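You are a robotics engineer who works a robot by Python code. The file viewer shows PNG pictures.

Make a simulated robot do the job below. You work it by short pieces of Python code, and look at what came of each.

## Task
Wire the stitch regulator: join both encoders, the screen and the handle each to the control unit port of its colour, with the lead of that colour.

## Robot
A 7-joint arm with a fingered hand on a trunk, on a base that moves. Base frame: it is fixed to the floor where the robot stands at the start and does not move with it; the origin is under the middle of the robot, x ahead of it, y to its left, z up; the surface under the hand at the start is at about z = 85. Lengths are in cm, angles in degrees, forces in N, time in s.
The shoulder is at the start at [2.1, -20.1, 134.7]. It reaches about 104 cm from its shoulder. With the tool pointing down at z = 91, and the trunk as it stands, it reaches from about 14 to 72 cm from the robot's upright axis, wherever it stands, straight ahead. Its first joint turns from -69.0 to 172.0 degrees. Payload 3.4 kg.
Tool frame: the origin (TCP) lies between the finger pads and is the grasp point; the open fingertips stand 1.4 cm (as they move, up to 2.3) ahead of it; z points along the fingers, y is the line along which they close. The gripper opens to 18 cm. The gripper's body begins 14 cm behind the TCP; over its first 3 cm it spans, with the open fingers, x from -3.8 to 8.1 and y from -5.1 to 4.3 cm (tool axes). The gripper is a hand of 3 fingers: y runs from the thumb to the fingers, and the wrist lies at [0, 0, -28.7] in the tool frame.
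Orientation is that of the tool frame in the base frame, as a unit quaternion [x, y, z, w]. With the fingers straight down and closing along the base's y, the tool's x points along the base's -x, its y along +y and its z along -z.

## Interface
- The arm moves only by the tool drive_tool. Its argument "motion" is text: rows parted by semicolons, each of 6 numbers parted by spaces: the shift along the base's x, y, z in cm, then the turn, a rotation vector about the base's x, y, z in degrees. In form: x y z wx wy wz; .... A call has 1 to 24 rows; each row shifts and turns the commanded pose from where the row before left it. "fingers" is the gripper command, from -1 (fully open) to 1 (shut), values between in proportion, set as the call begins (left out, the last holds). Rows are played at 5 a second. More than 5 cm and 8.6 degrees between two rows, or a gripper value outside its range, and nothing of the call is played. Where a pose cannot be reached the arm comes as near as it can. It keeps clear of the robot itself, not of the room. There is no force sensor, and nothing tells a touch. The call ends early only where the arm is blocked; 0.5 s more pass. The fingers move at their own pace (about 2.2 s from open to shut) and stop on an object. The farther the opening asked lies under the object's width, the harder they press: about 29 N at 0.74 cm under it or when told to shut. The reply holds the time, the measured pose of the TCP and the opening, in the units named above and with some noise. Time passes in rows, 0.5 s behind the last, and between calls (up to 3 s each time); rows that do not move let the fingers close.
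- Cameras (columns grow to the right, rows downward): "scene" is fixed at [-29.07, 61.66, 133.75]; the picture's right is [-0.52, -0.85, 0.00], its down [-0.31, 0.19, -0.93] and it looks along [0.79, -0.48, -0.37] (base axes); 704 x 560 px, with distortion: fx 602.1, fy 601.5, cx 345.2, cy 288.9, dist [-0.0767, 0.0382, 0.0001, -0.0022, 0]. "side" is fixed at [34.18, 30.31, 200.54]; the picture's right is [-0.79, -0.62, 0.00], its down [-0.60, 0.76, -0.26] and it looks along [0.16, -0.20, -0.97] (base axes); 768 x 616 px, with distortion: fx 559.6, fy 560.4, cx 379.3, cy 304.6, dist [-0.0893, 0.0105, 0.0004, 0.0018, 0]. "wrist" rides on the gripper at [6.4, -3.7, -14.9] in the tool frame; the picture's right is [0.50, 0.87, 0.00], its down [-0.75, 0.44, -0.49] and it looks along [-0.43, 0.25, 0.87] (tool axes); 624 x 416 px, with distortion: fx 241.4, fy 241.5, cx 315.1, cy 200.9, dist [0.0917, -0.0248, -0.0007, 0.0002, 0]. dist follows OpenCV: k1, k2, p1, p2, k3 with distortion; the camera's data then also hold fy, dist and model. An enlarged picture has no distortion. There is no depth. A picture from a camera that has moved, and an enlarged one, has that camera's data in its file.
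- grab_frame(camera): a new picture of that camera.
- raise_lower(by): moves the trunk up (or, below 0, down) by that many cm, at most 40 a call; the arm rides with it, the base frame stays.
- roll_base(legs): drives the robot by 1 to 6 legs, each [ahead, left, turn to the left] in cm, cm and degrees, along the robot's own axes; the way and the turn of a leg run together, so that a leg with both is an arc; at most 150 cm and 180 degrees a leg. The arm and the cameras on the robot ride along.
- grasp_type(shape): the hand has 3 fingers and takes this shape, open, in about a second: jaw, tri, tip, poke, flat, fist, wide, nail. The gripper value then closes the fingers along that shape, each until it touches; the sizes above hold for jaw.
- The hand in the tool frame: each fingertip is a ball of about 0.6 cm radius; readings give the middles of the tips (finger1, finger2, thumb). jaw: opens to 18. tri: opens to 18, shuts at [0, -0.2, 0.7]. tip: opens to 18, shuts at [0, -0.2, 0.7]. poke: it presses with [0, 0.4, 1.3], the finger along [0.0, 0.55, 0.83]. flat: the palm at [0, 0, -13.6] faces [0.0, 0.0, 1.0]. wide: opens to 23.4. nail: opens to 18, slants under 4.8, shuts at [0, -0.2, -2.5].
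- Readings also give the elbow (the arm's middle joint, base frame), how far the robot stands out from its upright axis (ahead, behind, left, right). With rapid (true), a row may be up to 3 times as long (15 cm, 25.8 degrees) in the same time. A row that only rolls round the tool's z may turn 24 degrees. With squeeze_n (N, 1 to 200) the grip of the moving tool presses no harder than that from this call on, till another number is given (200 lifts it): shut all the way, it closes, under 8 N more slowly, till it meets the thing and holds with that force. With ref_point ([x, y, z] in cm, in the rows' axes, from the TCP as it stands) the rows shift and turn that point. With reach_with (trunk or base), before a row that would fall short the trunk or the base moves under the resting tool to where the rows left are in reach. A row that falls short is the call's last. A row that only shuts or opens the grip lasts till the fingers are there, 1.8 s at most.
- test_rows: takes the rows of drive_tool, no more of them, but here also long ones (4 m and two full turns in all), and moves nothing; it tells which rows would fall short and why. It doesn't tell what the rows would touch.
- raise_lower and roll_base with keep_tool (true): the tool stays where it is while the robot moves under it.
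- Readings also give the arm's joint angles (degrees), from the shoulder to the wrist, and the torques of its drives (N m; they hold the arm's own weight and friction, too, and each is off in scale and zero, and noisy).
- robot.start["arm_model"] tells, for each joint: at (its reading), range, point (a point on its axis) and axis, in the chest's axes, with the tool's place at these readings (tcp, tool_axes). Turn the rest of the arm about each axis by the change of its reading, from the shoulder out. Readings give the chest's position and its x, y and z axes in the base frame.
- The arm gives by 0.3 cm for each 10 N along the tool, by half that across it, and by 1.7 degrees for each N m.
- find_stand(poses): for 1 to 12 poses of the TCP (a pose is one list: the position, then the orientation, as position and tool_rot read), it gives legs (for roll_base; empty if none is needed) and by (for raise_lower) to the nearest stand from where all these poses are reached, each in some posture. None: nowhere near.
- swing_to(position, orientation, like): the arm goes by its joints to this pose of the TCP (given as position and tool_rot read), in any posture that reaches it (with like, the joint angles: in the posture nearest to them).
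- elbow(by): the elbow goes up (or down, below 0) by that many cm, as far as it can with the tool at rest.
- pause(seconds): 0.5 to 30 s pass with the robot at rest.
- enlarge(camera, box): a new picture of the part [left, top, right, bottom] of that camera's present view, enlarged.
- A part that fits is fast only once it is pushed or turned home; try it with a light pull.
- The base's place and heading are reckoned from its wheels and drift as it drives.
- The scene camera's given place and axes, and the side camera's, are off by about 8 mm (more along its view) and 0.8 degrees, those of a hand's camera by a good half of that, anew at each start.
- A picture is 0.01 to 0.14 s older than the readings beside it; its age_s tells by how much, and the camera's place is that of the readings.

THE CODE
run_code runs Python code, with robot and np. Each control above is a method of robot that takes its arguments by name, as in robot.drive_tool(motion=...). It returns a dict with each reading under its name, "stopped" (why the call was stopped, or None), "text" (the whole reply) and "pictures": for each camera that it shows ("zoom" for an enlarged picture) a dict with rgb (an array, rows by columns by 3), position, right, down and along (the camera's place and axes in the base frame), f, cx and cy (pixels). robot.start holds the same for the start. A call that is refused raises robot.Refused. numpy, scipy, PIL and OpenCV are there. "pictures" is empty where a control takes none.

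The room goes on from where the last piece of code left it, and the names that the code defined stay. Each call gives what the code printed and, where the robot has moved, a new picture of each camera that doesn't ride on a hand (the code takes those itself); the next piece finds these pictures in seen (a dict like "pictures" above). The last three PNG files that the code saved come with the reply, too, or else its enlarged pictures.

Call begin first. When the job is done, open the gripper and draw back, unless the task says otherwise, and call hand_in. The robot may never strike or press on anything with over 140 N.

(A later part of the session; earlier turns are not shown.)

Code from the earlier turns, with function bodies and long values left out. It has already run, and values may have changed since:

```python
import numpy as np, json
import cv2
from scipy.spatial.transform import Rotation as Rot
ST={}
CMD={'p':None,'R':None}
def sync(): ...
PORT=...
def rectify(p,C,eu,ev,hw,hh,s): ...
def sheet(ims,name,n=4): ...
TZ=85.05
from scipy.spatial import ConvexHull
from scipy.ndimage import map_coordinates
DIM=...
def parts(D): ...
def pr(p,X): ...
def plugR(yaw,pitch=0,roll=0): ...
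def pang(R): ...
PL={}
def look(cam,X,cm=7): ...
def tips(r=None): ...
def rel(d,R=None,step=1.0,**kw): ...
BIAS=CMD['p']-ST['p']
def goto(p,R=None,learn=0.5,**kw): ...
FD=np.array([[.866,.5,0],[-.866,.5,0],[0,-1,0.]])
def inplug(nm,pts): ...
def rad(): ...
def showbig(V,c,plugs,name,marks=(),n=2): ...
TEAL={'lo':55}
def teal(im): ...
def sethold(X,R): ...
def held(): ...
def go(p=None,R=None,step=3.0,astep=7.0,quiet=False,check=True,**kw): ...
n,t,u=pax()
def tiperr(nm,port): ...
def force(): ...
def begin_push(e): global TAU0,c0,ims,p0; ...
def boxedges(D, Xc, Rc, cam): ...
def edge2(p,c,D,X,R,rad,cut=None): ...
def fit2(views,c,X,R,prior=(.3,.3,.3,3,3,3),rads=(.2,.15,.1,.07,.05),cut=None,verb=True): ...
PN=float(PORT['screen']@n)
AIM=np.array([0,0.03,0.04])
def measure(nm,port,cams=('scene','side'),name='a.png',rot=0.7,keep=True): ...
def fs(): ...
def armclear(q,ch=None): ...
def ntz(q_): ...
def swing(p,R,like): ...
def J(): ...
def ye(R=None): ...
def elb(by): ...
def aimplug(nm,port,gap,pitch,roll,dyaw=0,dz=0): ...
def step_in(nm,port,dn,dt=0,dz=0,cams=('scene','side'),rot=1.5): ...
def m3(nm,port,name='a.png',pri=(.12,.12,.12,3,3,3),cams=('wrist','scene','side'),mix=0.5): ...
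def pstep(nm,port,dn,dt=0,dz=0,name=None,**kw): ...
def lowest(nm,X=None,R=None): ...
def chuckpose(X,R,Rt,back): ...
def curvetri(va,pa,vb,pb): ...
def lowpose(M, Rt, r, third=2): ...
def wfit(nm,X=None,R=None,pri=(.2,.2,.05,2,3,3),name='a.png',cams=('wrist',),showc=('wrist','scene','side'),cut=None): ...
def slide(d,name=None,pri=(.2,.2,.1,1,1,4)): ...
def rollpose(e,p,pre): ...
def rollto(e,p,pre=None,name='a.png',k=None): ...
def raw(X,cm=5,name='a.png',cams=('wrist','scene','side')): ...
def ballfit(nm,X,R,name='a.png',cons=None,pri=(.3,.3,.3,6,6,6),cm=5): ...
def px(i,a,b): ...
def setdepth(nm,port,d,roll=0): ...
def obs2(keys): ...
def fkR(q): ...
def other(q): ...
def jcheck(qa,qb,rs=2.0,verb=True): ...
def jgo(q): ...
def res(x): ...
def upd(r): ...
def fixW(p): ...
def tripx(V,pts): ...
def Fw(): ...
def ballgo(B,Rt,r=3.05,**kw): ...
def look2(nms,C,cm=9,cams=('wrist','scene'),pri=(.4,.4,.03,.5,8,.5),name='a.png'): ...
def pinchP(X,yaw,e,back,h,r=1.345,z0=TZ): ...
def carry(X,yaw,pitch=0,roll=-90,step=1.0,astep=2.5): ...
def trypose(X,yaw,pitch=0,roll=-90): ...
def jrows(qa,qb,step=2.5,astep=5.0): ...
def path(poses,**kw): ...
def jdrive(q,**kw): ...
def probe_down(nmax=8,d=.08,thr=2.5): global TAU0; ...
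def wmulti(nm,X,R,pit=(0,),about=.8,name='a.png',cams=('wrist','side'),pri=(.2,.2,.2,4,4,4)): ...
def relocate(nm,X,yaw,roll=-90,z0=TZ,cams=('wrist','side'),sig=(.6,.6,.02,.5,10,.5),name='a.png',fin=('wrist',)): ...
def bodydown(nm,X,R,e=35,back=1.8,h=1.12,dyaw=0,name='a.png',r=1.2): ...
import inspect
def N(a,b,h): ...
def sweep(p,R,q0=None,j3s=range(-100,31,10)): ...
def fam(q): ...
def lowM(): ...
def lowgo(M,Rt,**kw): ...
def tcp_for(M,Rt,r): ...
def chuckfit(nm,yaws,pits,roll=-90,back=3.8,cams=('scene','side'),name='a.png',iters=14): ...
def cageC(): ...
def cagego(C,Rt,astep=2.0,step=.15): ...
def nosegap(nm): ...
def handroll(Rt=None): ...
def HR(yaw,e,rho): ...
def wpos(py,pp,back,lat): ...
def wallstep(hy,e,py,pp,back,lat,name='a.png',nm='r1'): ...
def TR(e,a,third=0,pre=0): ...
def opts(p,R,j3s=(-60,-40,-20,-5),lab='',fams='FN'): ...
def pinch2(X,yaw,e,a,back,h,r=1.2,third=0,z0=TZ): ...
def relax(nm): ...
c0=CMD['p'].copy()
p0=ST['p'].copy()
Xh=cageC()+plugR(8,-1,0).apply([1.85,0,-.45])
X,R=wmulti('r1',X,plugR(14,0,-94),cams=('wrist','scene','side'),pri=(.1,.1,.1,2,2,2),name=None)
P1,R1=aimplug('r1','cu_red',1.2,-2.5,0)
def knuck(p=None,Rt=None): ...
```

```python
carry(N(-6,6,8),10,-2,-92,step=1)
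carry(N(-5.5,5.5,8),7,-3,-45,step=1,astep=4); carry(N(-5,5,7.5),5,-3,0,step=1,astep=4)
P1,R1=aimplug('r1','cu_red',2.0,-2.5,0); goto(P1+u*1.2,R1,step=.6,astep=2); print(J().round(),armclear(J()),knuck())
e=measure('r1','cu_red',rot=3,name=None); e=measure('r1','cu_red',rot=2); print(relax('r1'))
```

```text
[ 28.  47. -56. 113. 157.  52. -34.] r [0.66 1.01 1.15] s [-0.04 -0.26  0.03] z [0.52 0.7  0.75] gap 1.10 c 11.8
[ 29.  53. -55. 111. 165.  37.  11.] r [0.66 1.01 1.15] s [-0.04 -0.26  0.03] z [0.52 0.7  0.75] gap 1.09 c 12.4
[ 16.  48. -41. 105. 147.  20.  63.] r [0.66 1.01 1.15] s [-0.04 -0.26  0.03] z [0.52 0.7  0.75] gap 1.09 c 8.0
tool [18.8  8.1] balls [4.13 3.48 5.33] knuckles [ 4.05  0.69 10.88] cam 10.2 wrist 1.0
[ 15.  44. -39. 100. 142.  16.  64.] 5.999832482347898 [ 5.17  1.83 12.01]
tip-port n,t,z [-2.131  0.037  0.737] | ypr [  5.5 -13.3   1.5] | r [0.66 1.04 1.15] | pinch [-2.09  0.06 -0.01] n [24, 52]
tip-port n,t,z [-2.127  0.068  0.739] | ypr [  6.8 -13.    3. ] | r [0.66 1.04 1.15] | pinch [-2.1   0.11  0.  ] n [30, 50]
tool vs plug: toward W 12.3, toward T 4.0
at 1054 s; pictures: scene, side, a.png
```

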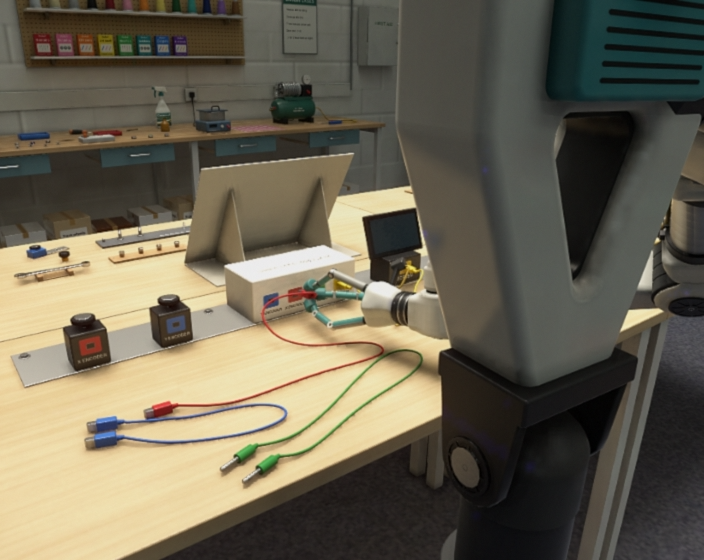

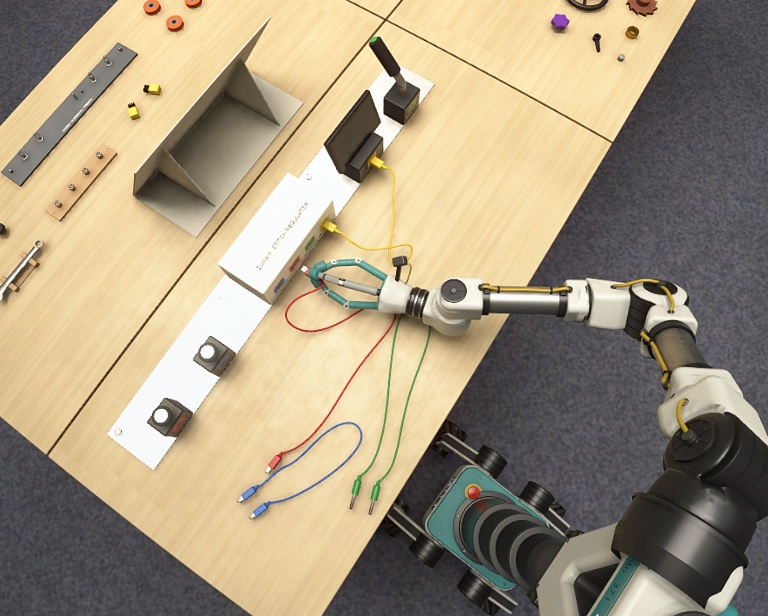

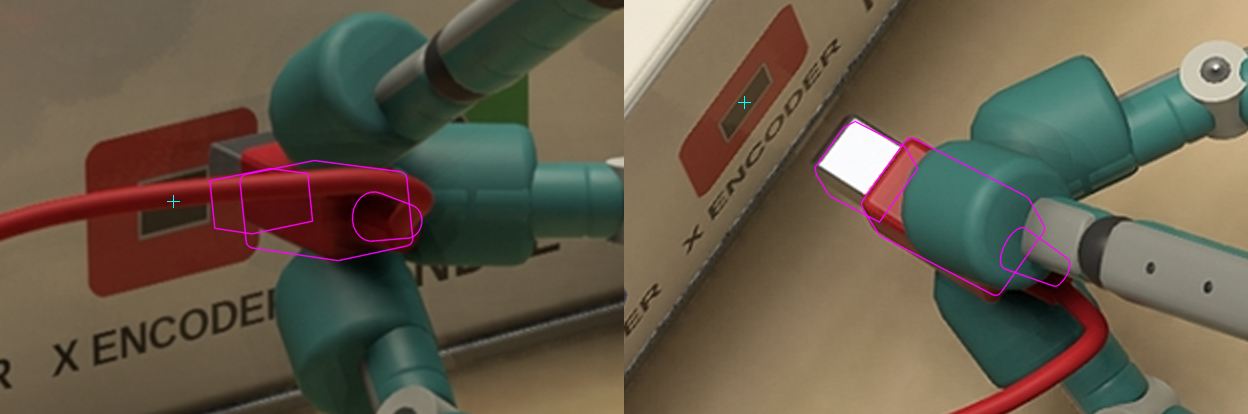

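```python
R=plugR(5,-2.5,0); X=PORT['cu_red']-n*2.0+t*AIM[1]+u*(AIM[2]+1.2)-R.apply([1.32,0,0]); sethold(X,R); PL['r1']=(X,R)
import re
src=inspect.getsource(fit2); print([w for w in set(re.findall(r'(\w+)\(',src)) if w in globals()])
V=[look(k_,X-n*.5,6) for k_ in ('wrist','scene','side')]; showbig(V,'r',[(X,R)],'a.png',marks=[PORT['cu_red']])
```

```text
['pr', 'pang', 'f', 'edge2', 'least_squares', 'fit2']
at 1054 s; pictures: a.png
```

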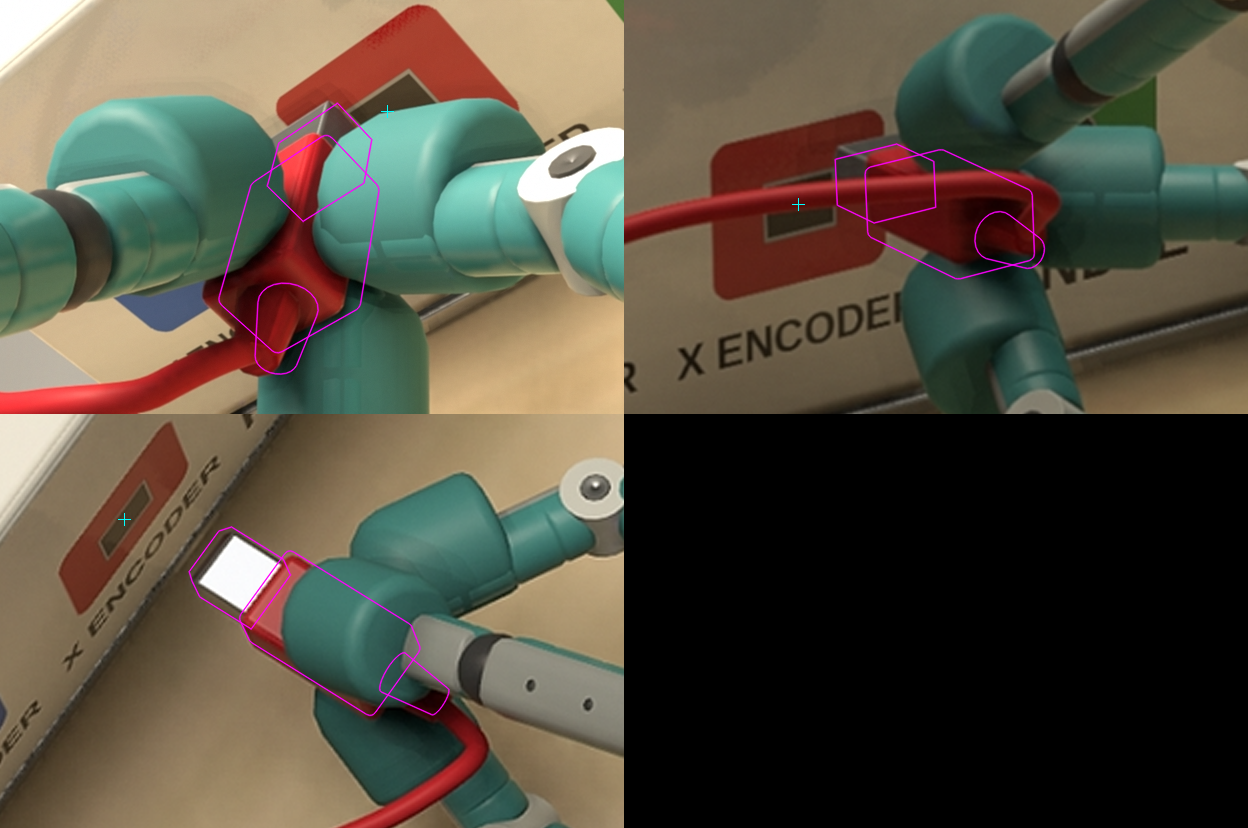

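```python
P1,R1=aimplug('r1','cu_red',1.2,-2.5,0); goto(P1,R1,step=.3); goto(P1,R1,step=.3); print(J().round(),armclear(J()),knuck())
X,R=held(); PL['r1']=(X,R); print(tiperr('r1','cu_red')-AIM)
V=[look(k_,X-n*.5,6) for k_ in ('wrist','scene','side')]; ST['V']=V; showbig(V,'r',[(X,R)],'a.png',marks=[PORT['cu_red']])
```

```text
tool [19.  8.] balls [4.08 3.43 5.28] knuckles [ 3.97  0.62 10.81] cam 10.1 wrist 0.9
[ 15.  42. -38.  97. 140.  14.  65.] 4.771652597250068 [ 3.92  0.59 10.77]
[-1.211 -0.051 -0.035]
at 1056 s; pictures: scene, side, a.png
```

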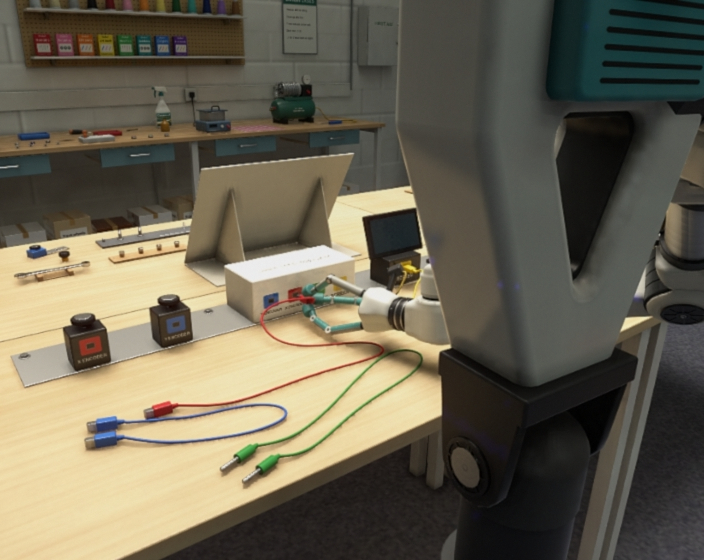

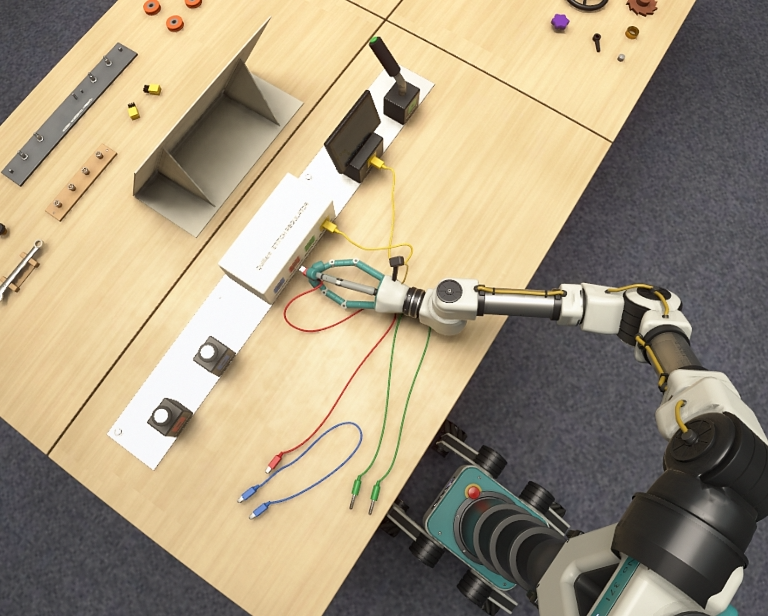

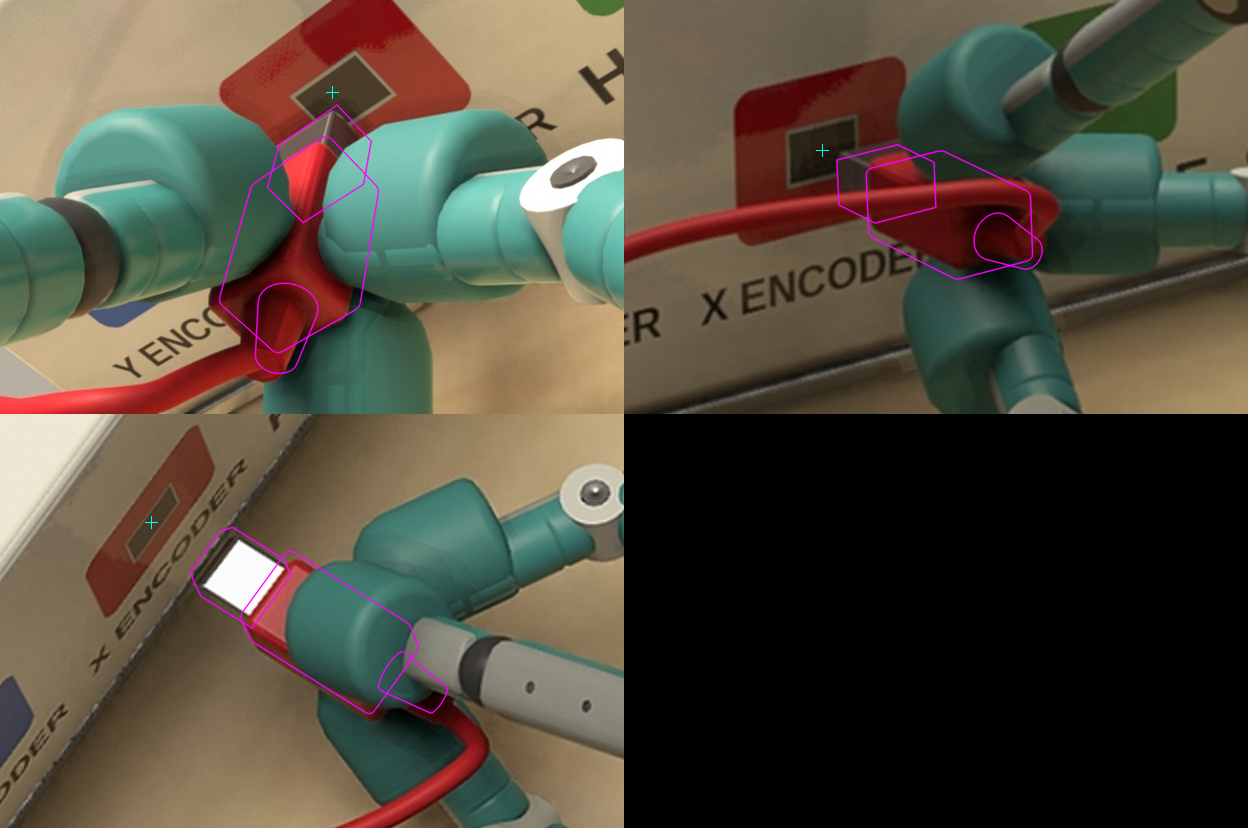

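```python
_edge2=edge2; MASK={}
def edge2(p,c,D,X,R,rad,cut=None):
    if '_lab' not in p:
        p['_lab']=cv2.GaussianBlur(cv2.cvtColor(p['rgb'].astype('f4')/255,cv2.COLOR_RGB2Lab),(0,0),0.8); p['_teal']=teal(p['rgb'])
    if p.get('cam') in MASK and '_m' not in p:
        sc=p['f']/((X-p['position'])@p['along']); a=pr(p,X-R.apply([1,0,0])); m=np.zeros(p['_teal'].shape,'u1')
        for pl,wd in MASK[p['cam']]: cv2.polylines(m,[np.round(a+np.array(pl)*sc).astype('i4')],False,1,int(wd*sc))
        p['_teal']=(p['_teal']>0)|(m>0); p['_m']=m
    return _edge2(p,c,D,X,R,rad,cut)
def setmask(i,pts,wd=.75):
    v=ST['V'][i]; X,R=held(); sc=v['f']/((X-v['position'])@v['along']); a=pr(v,X-R.apply([1,0,0])); x,y,s_=v['_crop']
    P=(np.array(pts,float)-[624*(i%2),414*(i//2)]+[x,y]+.5)/s_-.5; MASK[v['cam']]=[((P-a)/sc,wd)]
setmask(1,[(1048,210),(1030,195),(975,190),(880,197),(760,213),(630,250)])
ims_=[]
for v in ST['V']:
    im=rectify(v,PORT['cu_red'],-t,-u,2.2,2.0,0.01).copy()
    for a in (-1.5,-.65,0,.65,1.5): cv2.line(im,(int(220+a*100),0),(int(220+a*100),400),(0,255,255),1)
    for a in (-1.35,-.45,0,.45,1.35): cv2.line(im,(0,int(200+a*100)),(440,int(200+a*100)),(0,255,255),1)
    ims_.append(im)
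sheet(ims_,'b.png',3)
e=measure('r1','cu_red',rot=1.0); print(relax('r1'))
```

```text
tip-port n,t,z [-1.461  0.104  0.186] | ypr [ 5.6 -3.9 -0. ] | r [0.66 1.04 1.15] | pinch [-1.89 -0.05 -0.13] n [39, 46]
tool vs plug: toward W 13.2, toward T -4.1
at 1056 s; pictures: b.png, a.png
```

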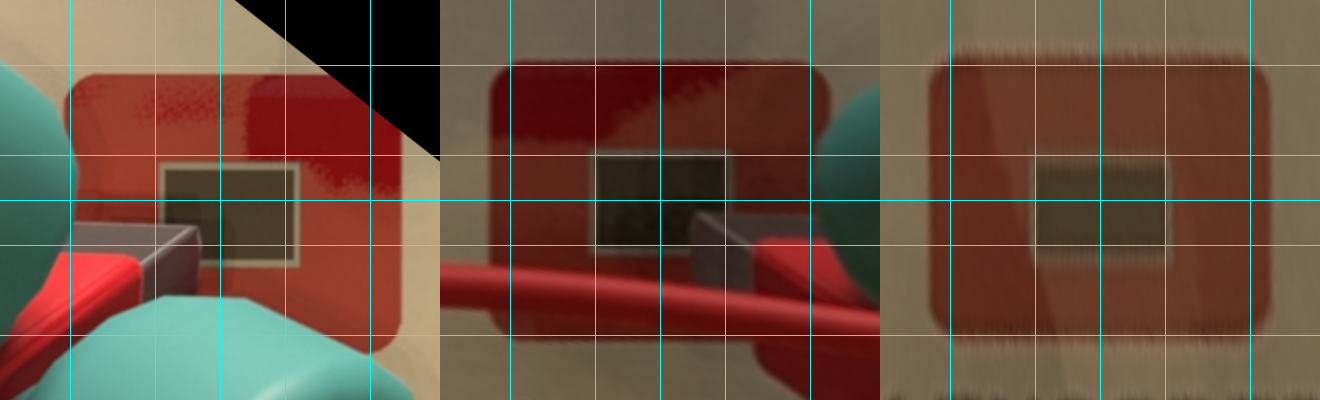

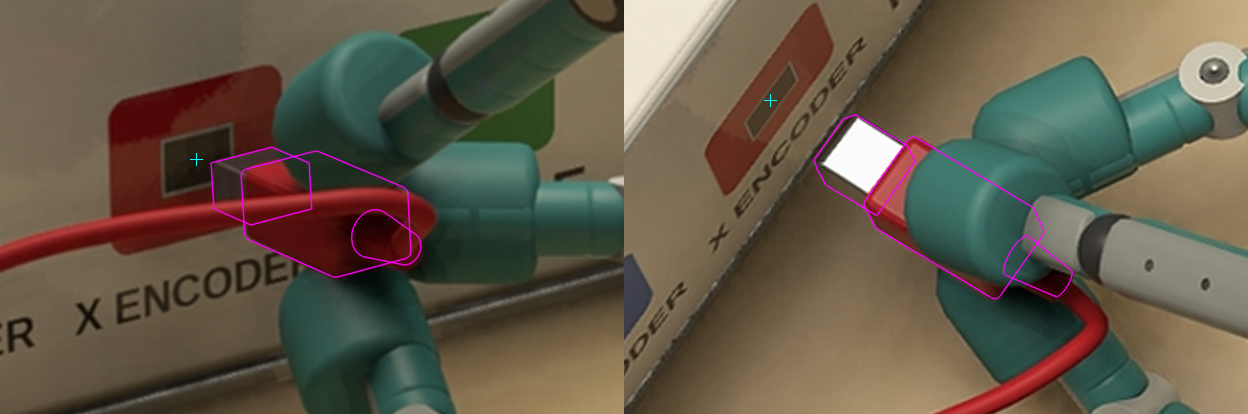

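```python
def portoff(v,port,rad=.45):
    s=.01; hw,hh=2.4,2.1; im=rectify(v,PORT[port],-t,-u,hw,hh,s); lab=cv2.GaussianBlur(cv2.cvtColor(im.astype('f4')/255,cv2.COLOR_RGB2Lab),(0,0),1.5)
    bad=cv2.dilate(((teal(im)>0)|(im.sum(2)==0)).astype('u1'),np.ones((9,9),'u1')); ch=lab[...,1:]; k=int(rad/s); ox,oy=[],[]
    def srch(prof,b):
        g=np.linalg.norm(prof[8:]-prof[:-8],axis=1); j=np.argmax(g)
        return None if g[j]<14 or b[max(0,j-4):j+12].any() or j in (0,len(g)-1) else (j+4-k)*s
    for sg in (-1,1):
        for a in np.arange(-1,1.01,.1):
            x=int((hw+sg*1.7)/s); y=int((hh+a)/s); o=srch(ch[y,x-k:x+k+1],bad[y,x-k:x+k+1])
            if o is not None: ox.append(o)
        for a in np.arange(-1.3,1.31,.1):
            y=int((hh+sg*1.39)/s); x=int((hw+a)/s); o=srch(ch[y-k:y+k+1,x],bad[y-k:y+k+1,x])
            if o is not None: oy.append(o)
    if len(ox)<5 or len(oy)<5: return None
    return -t*np.median(ox)-u*np.median(oy),(len(ox),len(oy),round(float(np.subtract(*np.percentile(ox,[80,20]))),2),round(float(np.subtract(*np.percentile(oy,[80,20]))),2))
WOFF=np.zeros(3)
def views3(nm,port,X,R,cams=('wrist','scene','side')):
    global WOFF
    V=[]
    for k_ in cams:
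        v=look(k_,X+R.apply([0.3 if k_=='wrist' else -.5,0,0]),7.5 if k_=='wrist' else 6)
        if k_=='wrist':
            o=portoff(v,port)
            if o is not None and max(o[1][2:])<.12: WOFF=o[0]
            v['_po']=o and o[1]; v['position']=v['position']-WOFF
        V.append(v)
    return V
def measure3(nm,port,cams=('wrist','scene','side'),name='a.png',rot=0.7,pos=.15,rads=(.2,.14,.1,.07,.05)):
    X,R=held(); c=nm[0]; TEAL['lo']=74 if c=='g' else 55; V=views3(nm,port,X,R,cams); ST['V']=V
    X,R=fit2(V,c,X,R,prior=(pos,pos,pos,rot,rot,rot),rads=rads,cut=PN,verb=False); PL[nm]=(X,R); sethold(X,R)
    if name: showbig(V,c,[(X,R)],name,marks=[PORT[port]])
    e=tiperr(nm,port)-AIM; print('tip n,t,z',e.round(2),'| ypr',pang(R).round(1),'| r',rad().round(2),'| pinch',inplug(nm,tips()).mean(0).round(2),'n',[len(v['_E']) for v in V],'W',np.round([WOFF@t,WOFF[2]],2),V[0].get('_po'))
    return e
for v in ST['V']: o=portoff(v,'cu_red'); print(v['cam'],o and (np.round([o[0]@t,o[0][2]],3),o[1]))
e=measure3('r1','cu_red',rot=1.5,name=None); e=measure3('r1','cu_red',rot=1.5); print(relax('r1'))
```

```text
scene (array([-0.01, -0.  ]), (16, 46, 0.01, 0.01))
side None
tip n,t,z [-1.45  0.09  0.19] | ypr [ 5.5 -3.7  0.1] | r [0.66 1.04 1.15] | pinch [-1.89 -0.4  -0.16] n [57, 37, 45] W [-0.12 -0.13] (21, 27, 0.0, 0.0)
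tip n,t,z [-1.45  0.09  0.18] | ypr [ 5.5 -3.8  0.1] | r [0.66 1.04 1.15] | pinch [-1.89 -0.4  -0.17] n [58, 37, 48] W [-0.12 -0.13] (21, 27, 0.0, 0.0)
tool vs plug: toward W 13.3, toward T -4.3
at 1056 s; pictures: a.png
```

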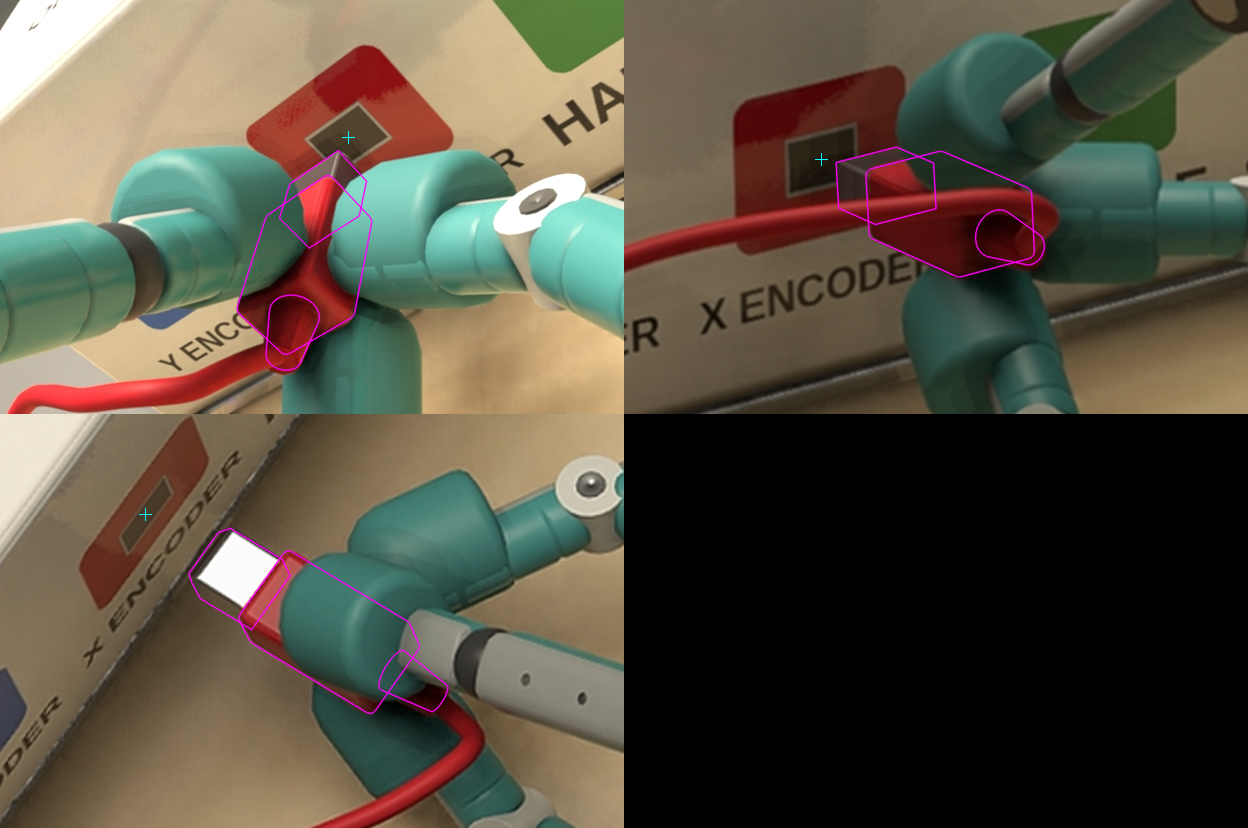

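```python
def turn3(nm,port,dyaw=0,dpitch=0,droll=0,d=(0,0,0),name='a.png'):
    X,R=PL[nm]; tip=X+R.apply([DIM[nm[0]]['S'],0,0]); Q=Rot.from_rotvec(u*dyaw-t*dpitch+n*droll,degrees=True)
    off=CMD['p']-ST['p']; pn=tip+Q.apply(ST['p']-tip)+off+np.array(d)
    go(pn,Q*CMD['R'],step=.1,astep=1.0,quiet=True); e=measure3(nm,port,name=name); print('    knuck',knuck(),'c %.1f'%armclear(J()),J().round()); return e
def creep3(nm,port,gaps,gain=.8):
    e=tiperr(nm,port)-AIM
    for i,g in enumerate(gaps):
        rel(-(t*e[1]+u*e[2])*gain+n*(-g-e[0]),step=.12); e=measure3(nm,port,name='a.png' if i==len(gaps)-1 else None)
    return e
e=turn3('r1','cu_red',dyaw=-.4,dpitch=1.8,name=None)
e=creep3('r1','cu_red',[.8,.45,.2]); print(knuck())
```

```text
tip n,t,z [-1.42  0.25  0.3 ] | ypr [ 5.3 -1.9  0.2] | r [0.66 1.04 1.15] | pinch [-1.95 -0.47 -0.24] n [56, 42, 53] W [-0.06 -0.04] (21, 27, 0.0, 0.01)
    knuck [ 3.7   0.26 10.49] c 3.9 [ 12.  39. -34.  96. 135.  12.  66.]
tip n,t,z [-0.69  0.04 -0.04] | ypr [ 5.5 -1.8  0.1] | r [0.66 1.04 1.15] | pinch [-1.83 -0.36 -0.11] n [59, 34, 65] W [-0.17 -0.07] (20, 25, 0.0, 0.01)
tip n,t,z [-0.5  -0.3  -0.35] | ypr [ 0.8 -6.8 -6.4] | r [0.66 1.04 1.15] | pinch [-1.9  -0.52 -0.22] n [37, 20, 39] W [-0.08  0.05] (19, 24, 0.0, 0.01)
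tip n,t,z [-0.26  0.13 -0.04] | ypr [ 3.7 -7.5 -7. ] | r [0.66 1.04 1.15] | pinch [-1.76 -0.39 -0.26] n [37, 25, 28] W [-0.13 -0.11] (15, 22, 0.0, 0.01)
[ 3.68  0.25 10.48]
at 1061 s; pictures: scene, side, a.png
```

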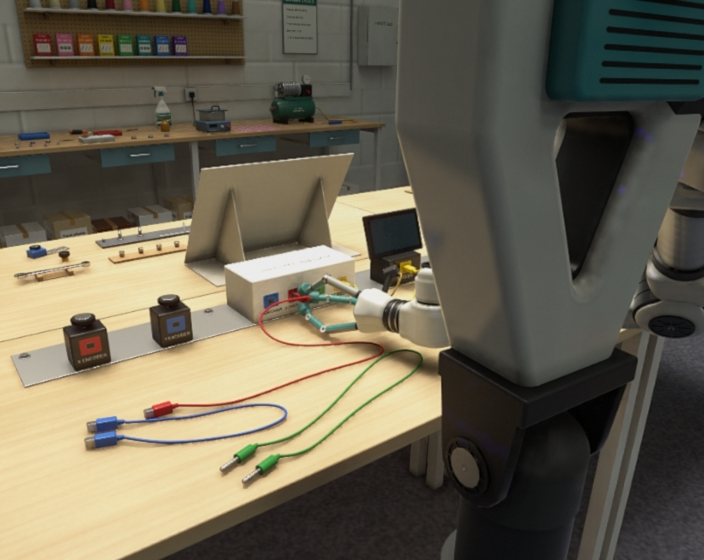

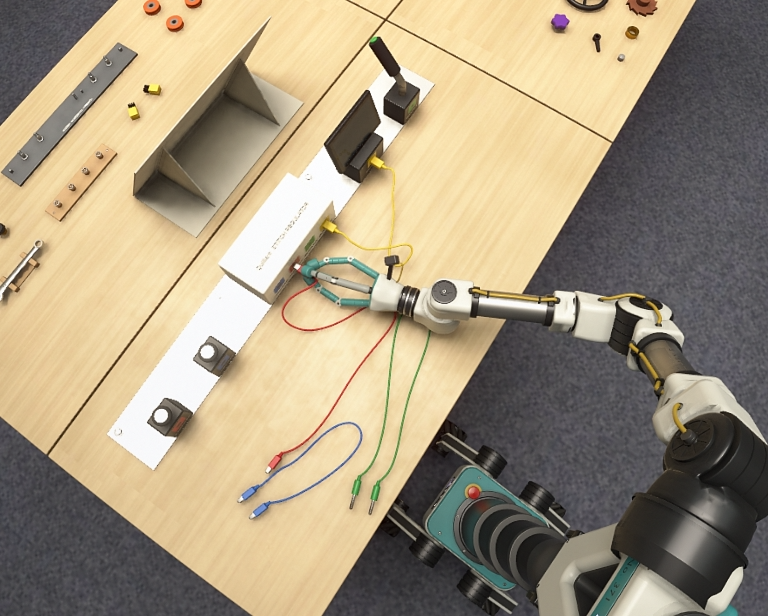

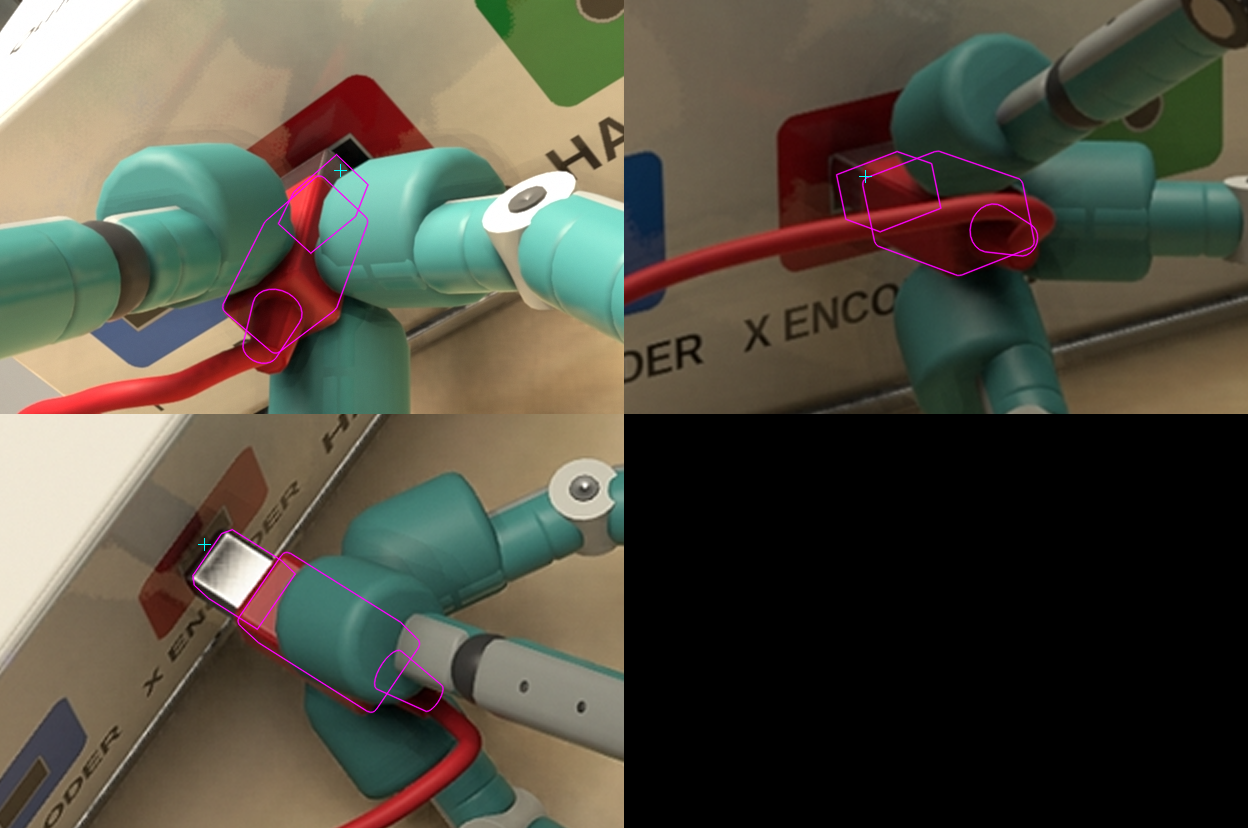

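```python
def contour(p,c,X,R,cut=None,dens=.07):
    D=DIM[c]; Ps=parts(D); U=[pr(p,X+R.apply(P)) for P in Ps]; Hs=[ConvexHull(u_).vertices for u_ in U]; HP=[U[j][Hs[j]].astype('f4') for j in range(3)]
    sc=p['f']/((X-p['position'])@p['along']); front=(p['position']-X)@R.apply([1,0,0])>0
    segs=[(pi,Ps[pi][i0],Ps[pi][i1]) for pi in range(3) for i0,i1 in zip(Hs[pi],np.roll(Hs[pi],-1))]+[(3,a,b) for a,b in boxedges(D,X,R,p['position'])]
    hid={0:[2]+([1] if front else []),1:[] if front else [0],2:[0] if front else [],3:[2]+([1] if front else [])}; o=[]; acc=0
    for pi,A,B in segs:
        ua,ub=pr(p,X+R.apply(A)),pr(p,X+R.apply(B)); e=ub-ua; l=np.linalg.norm(e)
        if l<1e-6: continue
        nn=np.array([e[1],-e[0]])/l
        while acc<l:
            a=acc/l; acc+=dens*sc; q=ua+a*e; M=A*(1-a)+B*a
            if any(cv2.pointPolygonTest(HP[j],(float(q[0]),float(q[1])),True)>-0.07*sc for j in hid[pi]): continue
            if pi==2 and (M[0]<-D['L']-D['RL']+0.1 or cv2.pointPolygonTest(HP[0],(float(q[0]),float(q[1])),True)>-0.05*sc): continue
            if pi==1 and M[0]<0.05: continue
            if cut is not None and (X+R.apply(M))@n>cut-0.05: continue
            o.append(np.r_[q,nn,.6 if pi==3 else 1])
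        acc-=l
    return np.array(o),sc
def scoremap(p,c,X,R,cut,W=.7):
    edge2(p,c,DIM[c],X,R,.05,cut); C,sc=contour(p,c,X,R,cut); k=int(W*sc); sh=np.arange(-k,k+.01,.5); DU,DV=np.meshgrid(sh,sh); S=np.zeros(DU.shape,'f4'); lab=p['_lab'].astype('f4'); tl=(p['_teal']>0).astype('f4')
    DU=DU.astype('f4'); DV=DV.astype('f4')
    for x,y,nx,ny,w in C:
        a=cv2.remap(lab,DU+np.float32(x+1.3*nx),DV+np.float32(y+1.3*ny),cv2.INTER_LINEAR,borderMode=cv2.BORDER_REPLICATE); b=cv2.remap(lab,DU+np.float32(x-1.3*nx),DV+np.float32(y-1.3*ny),cv2.INTER_LINEAR,borderMode=cv2.BORDER_REPLICATE)
        m=cv2.remap(tl,DU+np.float32(x),DV+np.float32(y),cv2.INTER_LINEAR,borderMode=cv2.BORDER_REPLICATE); g=np.linalg.norm(a-b,axis=2)
        S+=w*((1-m)*np.tanh(g/12)+m*.35)
    return S,k
def tfit(V,c,X,R,cut=None,rng_=.4,sig=.3):
    g=np.arange(-rng_,rng_+.001,.025); G=np.stack(np.meshgrid(g,g,g,indexing='ij'),-1).reshape(-1,3); D3=G@np.array([n,t,u]); tot=-(G**2).sum(1)/sig**2; parts_=[]
    A=X-R.apply([.5,0,0])
    for v in V:
        S,k=scoremap(v,c,X,R,cut); d=pr(v,A+D3)-pr(v,A); s=map_coordinates(S,[(d[:,1]+k)*2,(d[:,0]+k)*2],order=1,mode='nearest'); parts_.append((s,S.max())); tot=tot+s
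    i=np.argmax(tot); return X+D3[i],[(round(float(s[i])),round(float(m))) for s,m in parts_]
def measureT(nm,port,cams=('wrist','scene','side'),name='a.png',rot=None):
    X,R=held(); c=nm[0]; TEAL['lo']=74 if c=='g' else 55; V=views3(nm,port,X,R,cams); ST['V']=V
    X,scs=tfit(V,c,X,R,cut=PN)
    if rot: X,R=fit2(V,c,X,R,prior=(.05,.05,.05,rot,rot,rot),rads=(.07,.05),cut=PN,verb=False)
    PL[nm]=(X,R); sethold(X,R)
    if name: showbig(V,c,[(X,R)],name,marks=[PORT[port]])
    e=tiperr(nm,port)-AIM; print('tip n,t,z',e.round(2),'| ypr',pang(R).round(1),'| r',rad().round(2),'| pinch',inplug(nm,tips()).mean(0).round(2),scs,'W',np.round([WOFF@t,WOFF[2]],2))
    return e
R=plugR(5.4,-1.9,0.1); X=tips().mean(0)-R.apply([-1.89,-.4,-.17]); sethold(X,R)
import time; t0_=time.time(); e=measureT('r1','cu_red',name=None); print(time.time()-t0_); e=measureT('r1','cu_red')
```

```text
tip n,t,z [-0.16  0.27  0.24] | ypr [ 5.4 -1.9  0.1] | r [0.66 1.04 1.15] | pinch [-1.86 -0.48 -0.19] [(93, 93), (69, 70), (110, 114)] W [-0.13 -0.11]
5.362648010253906
tip n,t,z [-0.19  0.27  0.24] | ypr [ 5.4 -1.9  0.1] | r [0.66 1.04 1.15] | pinch [-1.84 -0.48 -0.19] [(91, 92), (69, 70), (112, 114)] W [-0.13 -0.11]
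at 1061 s; pictures: a.png
```

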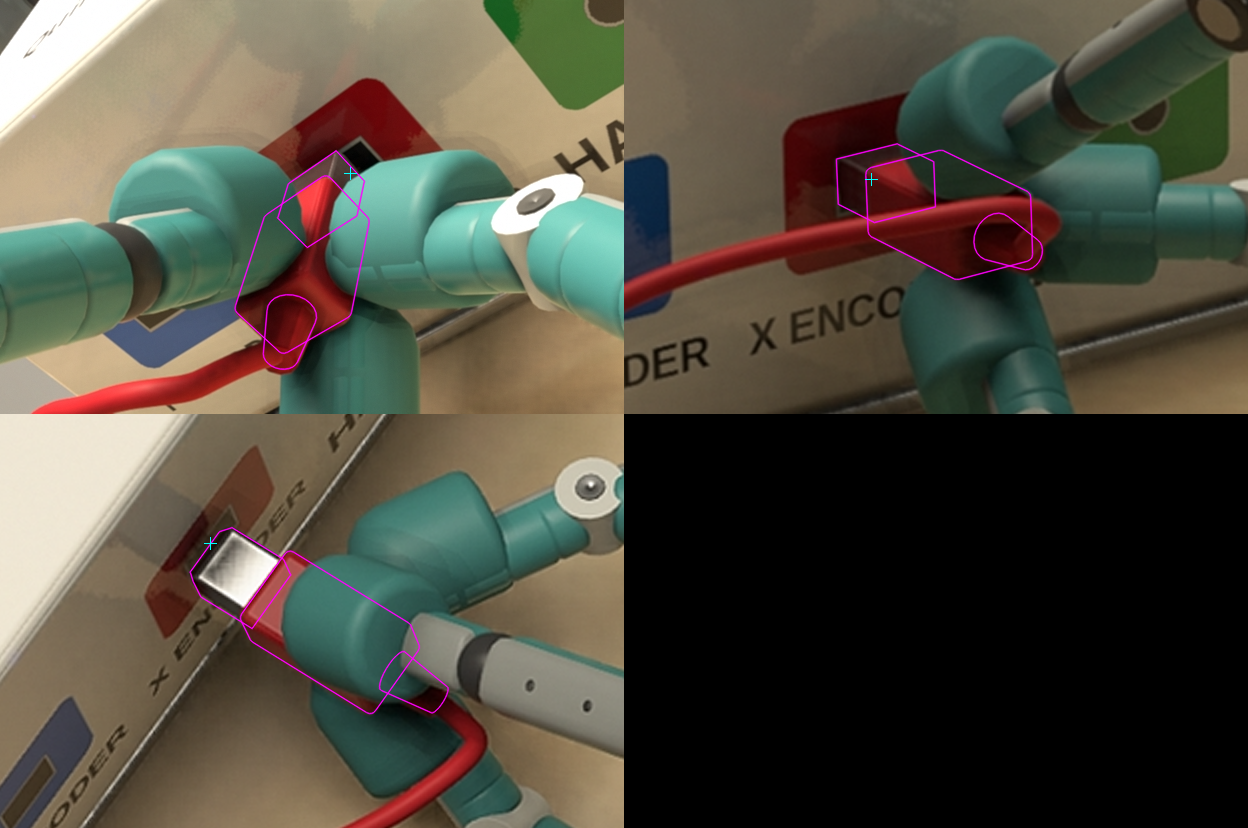

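```python
def creepT(nm,port,gaps,gain=.8,tol=.05):
    e=tiperr(nm,port)-AIM
    for i,g in enumerate(gaps):
        rel(-(t*e[1]+u*e[2])*gain+n*(-g-e[0])*.9,step=.1); e=measureT(nm,port,name='a.png' if i==len(gaps)-1 else None)
    return e
e=creepT('r1','cu_red',[.2,.15]); print(knuck())
```

```text
tip n,t,z [-0.23  0.11  0.02] | ypr [ 5.4 -1.9  0.1] | r [0.66 1.04 1.15] | pinch [-1.96 -0.4  -0.17] [(96, 98), (76, 76), (107, 111)] W [-0.13 -0.1 ]
tip n,t,z [-0.12  0.03  0.01] | ypr [ 5.4 -1.9  0.1] | r [0.66 1.04 1.15] | pinch [-1.87 -0.48 -0.09] [(96, 96), (72, 74), (103, 104)] W [-0.19  0.07]
[ 3.55  0.12 10.35]
at 1062 s; pictures: scene, side, a.png
```

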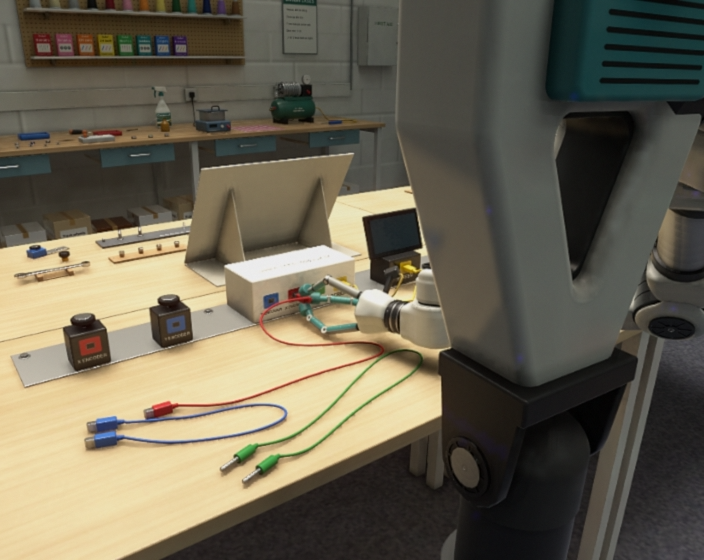

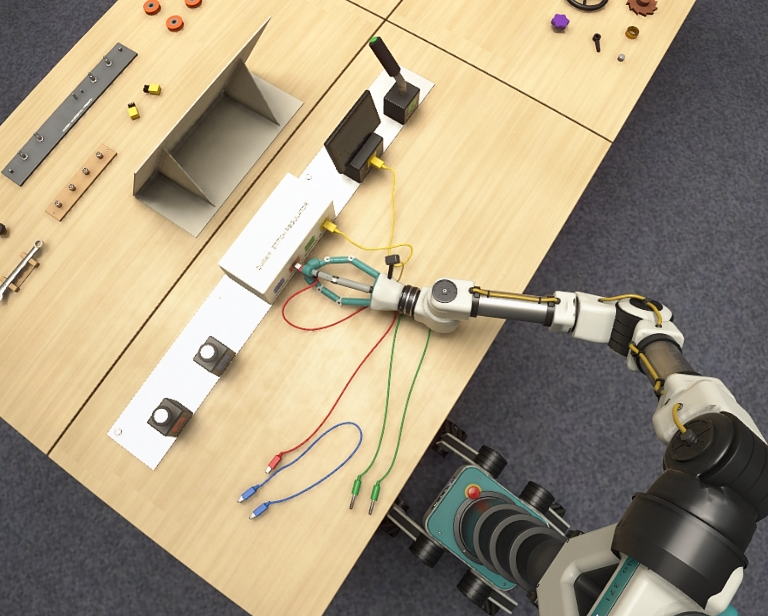

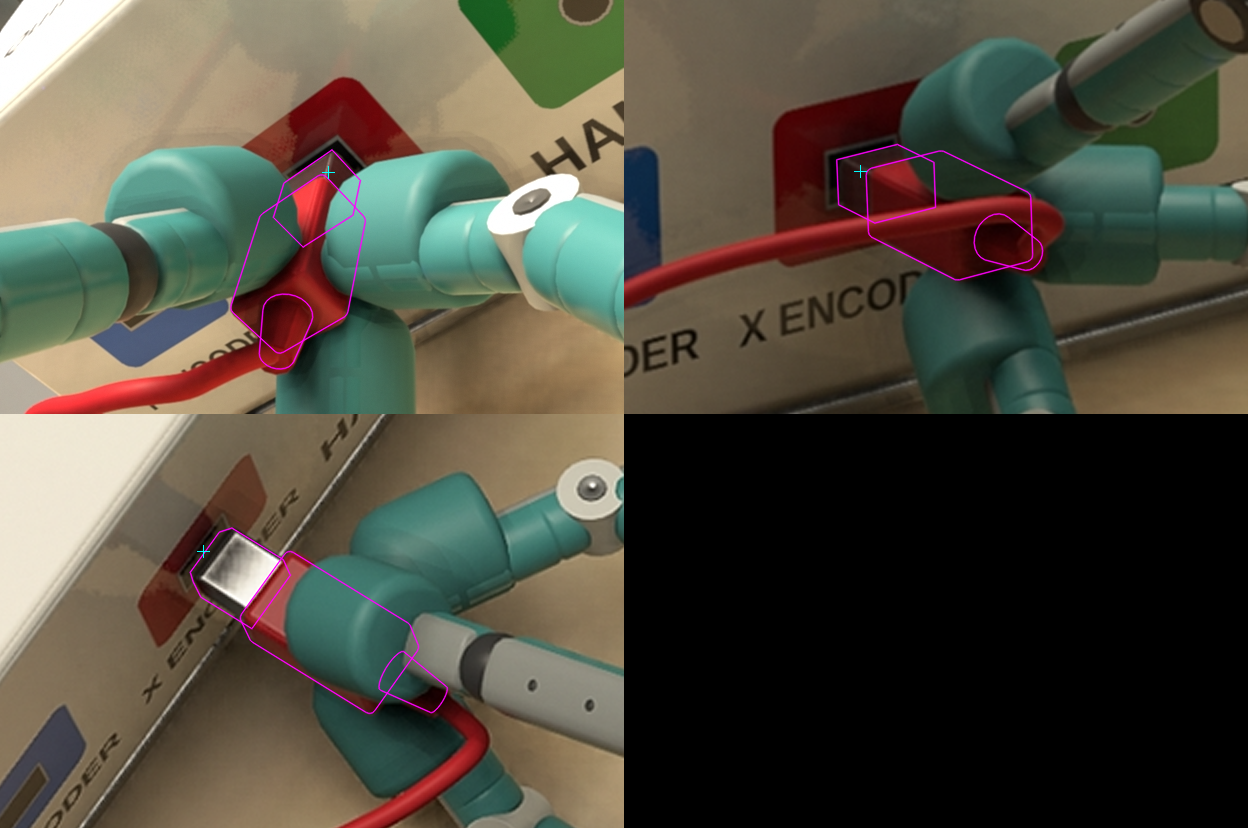

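```python
def pushT(nm,port,steps,dn=.15,fmax=16,name='a.png',dt=0,dz=0,cams=('wrist','scene','side'),stop=None):
    e=tiperr(nm,port)-AIM
    for i in range(steps):
        rel(n*dn+t*dt+u*dz,step=.075); e=measureT(nm,port,cams,name=None); F=force(); dc=CMD['p']-c0; dp=ST['p']-p0
        print('      cmd',np.round([dc@n,dc@t,dc[2]],2),'moved',np.round([dp@n,dp@t,dp[2]],2),'F',F)
        if F[0]>fmax or (stop and e[0]>stop): break
    if name: showbig(ST['V'],nm[0],[PL[nm]],name,marks=[PORT[port]])
    return e
begin_push(e); e=pushT('r1','cu_red',5,fmax=12)
```

```text
tip n,t,z [0.04 0.05 0.11] | ypr [ 5.4 -1.9  0.1] | r [0.66 1.04 1.15] | pinch [-1.97 -0.57 -0.05] [(93, 94), (71, 74), (107, 108)] W [-0.15  0.08]
      cmd [0.03 0.03 0.01] moved [-0.06 -0.05  0.16] F [ 1.8  0.4 -0.5]
tip n,t,z [0.05 0.06 0.02] | ypr [ 5.4 -1.9  0.1] | r [0.66 1.04 1.15] | pinch [-1.94 -0.5  -0.1 ] [(91, 91), (69, 73), (101, 102)] W [-0.11  0.01]
      cmd [0.18 0.03 0.01] moved [-0.02  0.03  0.02] F [ 2.   0.9 -0.3]
tip n,t,z [0.21 0.05 0.03] | ypr [ 5.4 -1.9  0.1] | r [0.66 1.04 1.15] | pinch [-1.92 -0.6  -0.17] [(74, 74), (58, 59), (94, 96)] W [-0.16 -0.09]
      cmd [0.33 0.03 0.01] moved [ 0.16 -0.08 -0.05] F [2.  0.8 0. ]
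tip n,t,z [0.25 0.06 0.01] | ypr [ 5.4 -1.9  0.1] | r [0.66 1.04 1.15] | pinch [-1.84 -0.48 -0.07] [(75, 75), (55, 56), (93, 93)] W [ 0.02 -0.05]
      cmd [0.48 0.03 0.01] moved [0.27 0.06 0.03] F [2.  0.8 0.1]
tip n,t,z [ 0.36 -0.01  0.03] | ypr [ 5.4 -1.9  0.1] | r [0.55 1.04 1.15] | pinch [-1.87 -0.46 -0.21] [(70, 70), (57, 57), (94, 95)] W [-0.13 -0.  ]
      cmd [0.63 0.03 0.01] moved [ 0.36 -0.03 -0.1 ] F [ 3.   1.5 -0.5]
at 1066 s; pictures: scene, side, a.png
```

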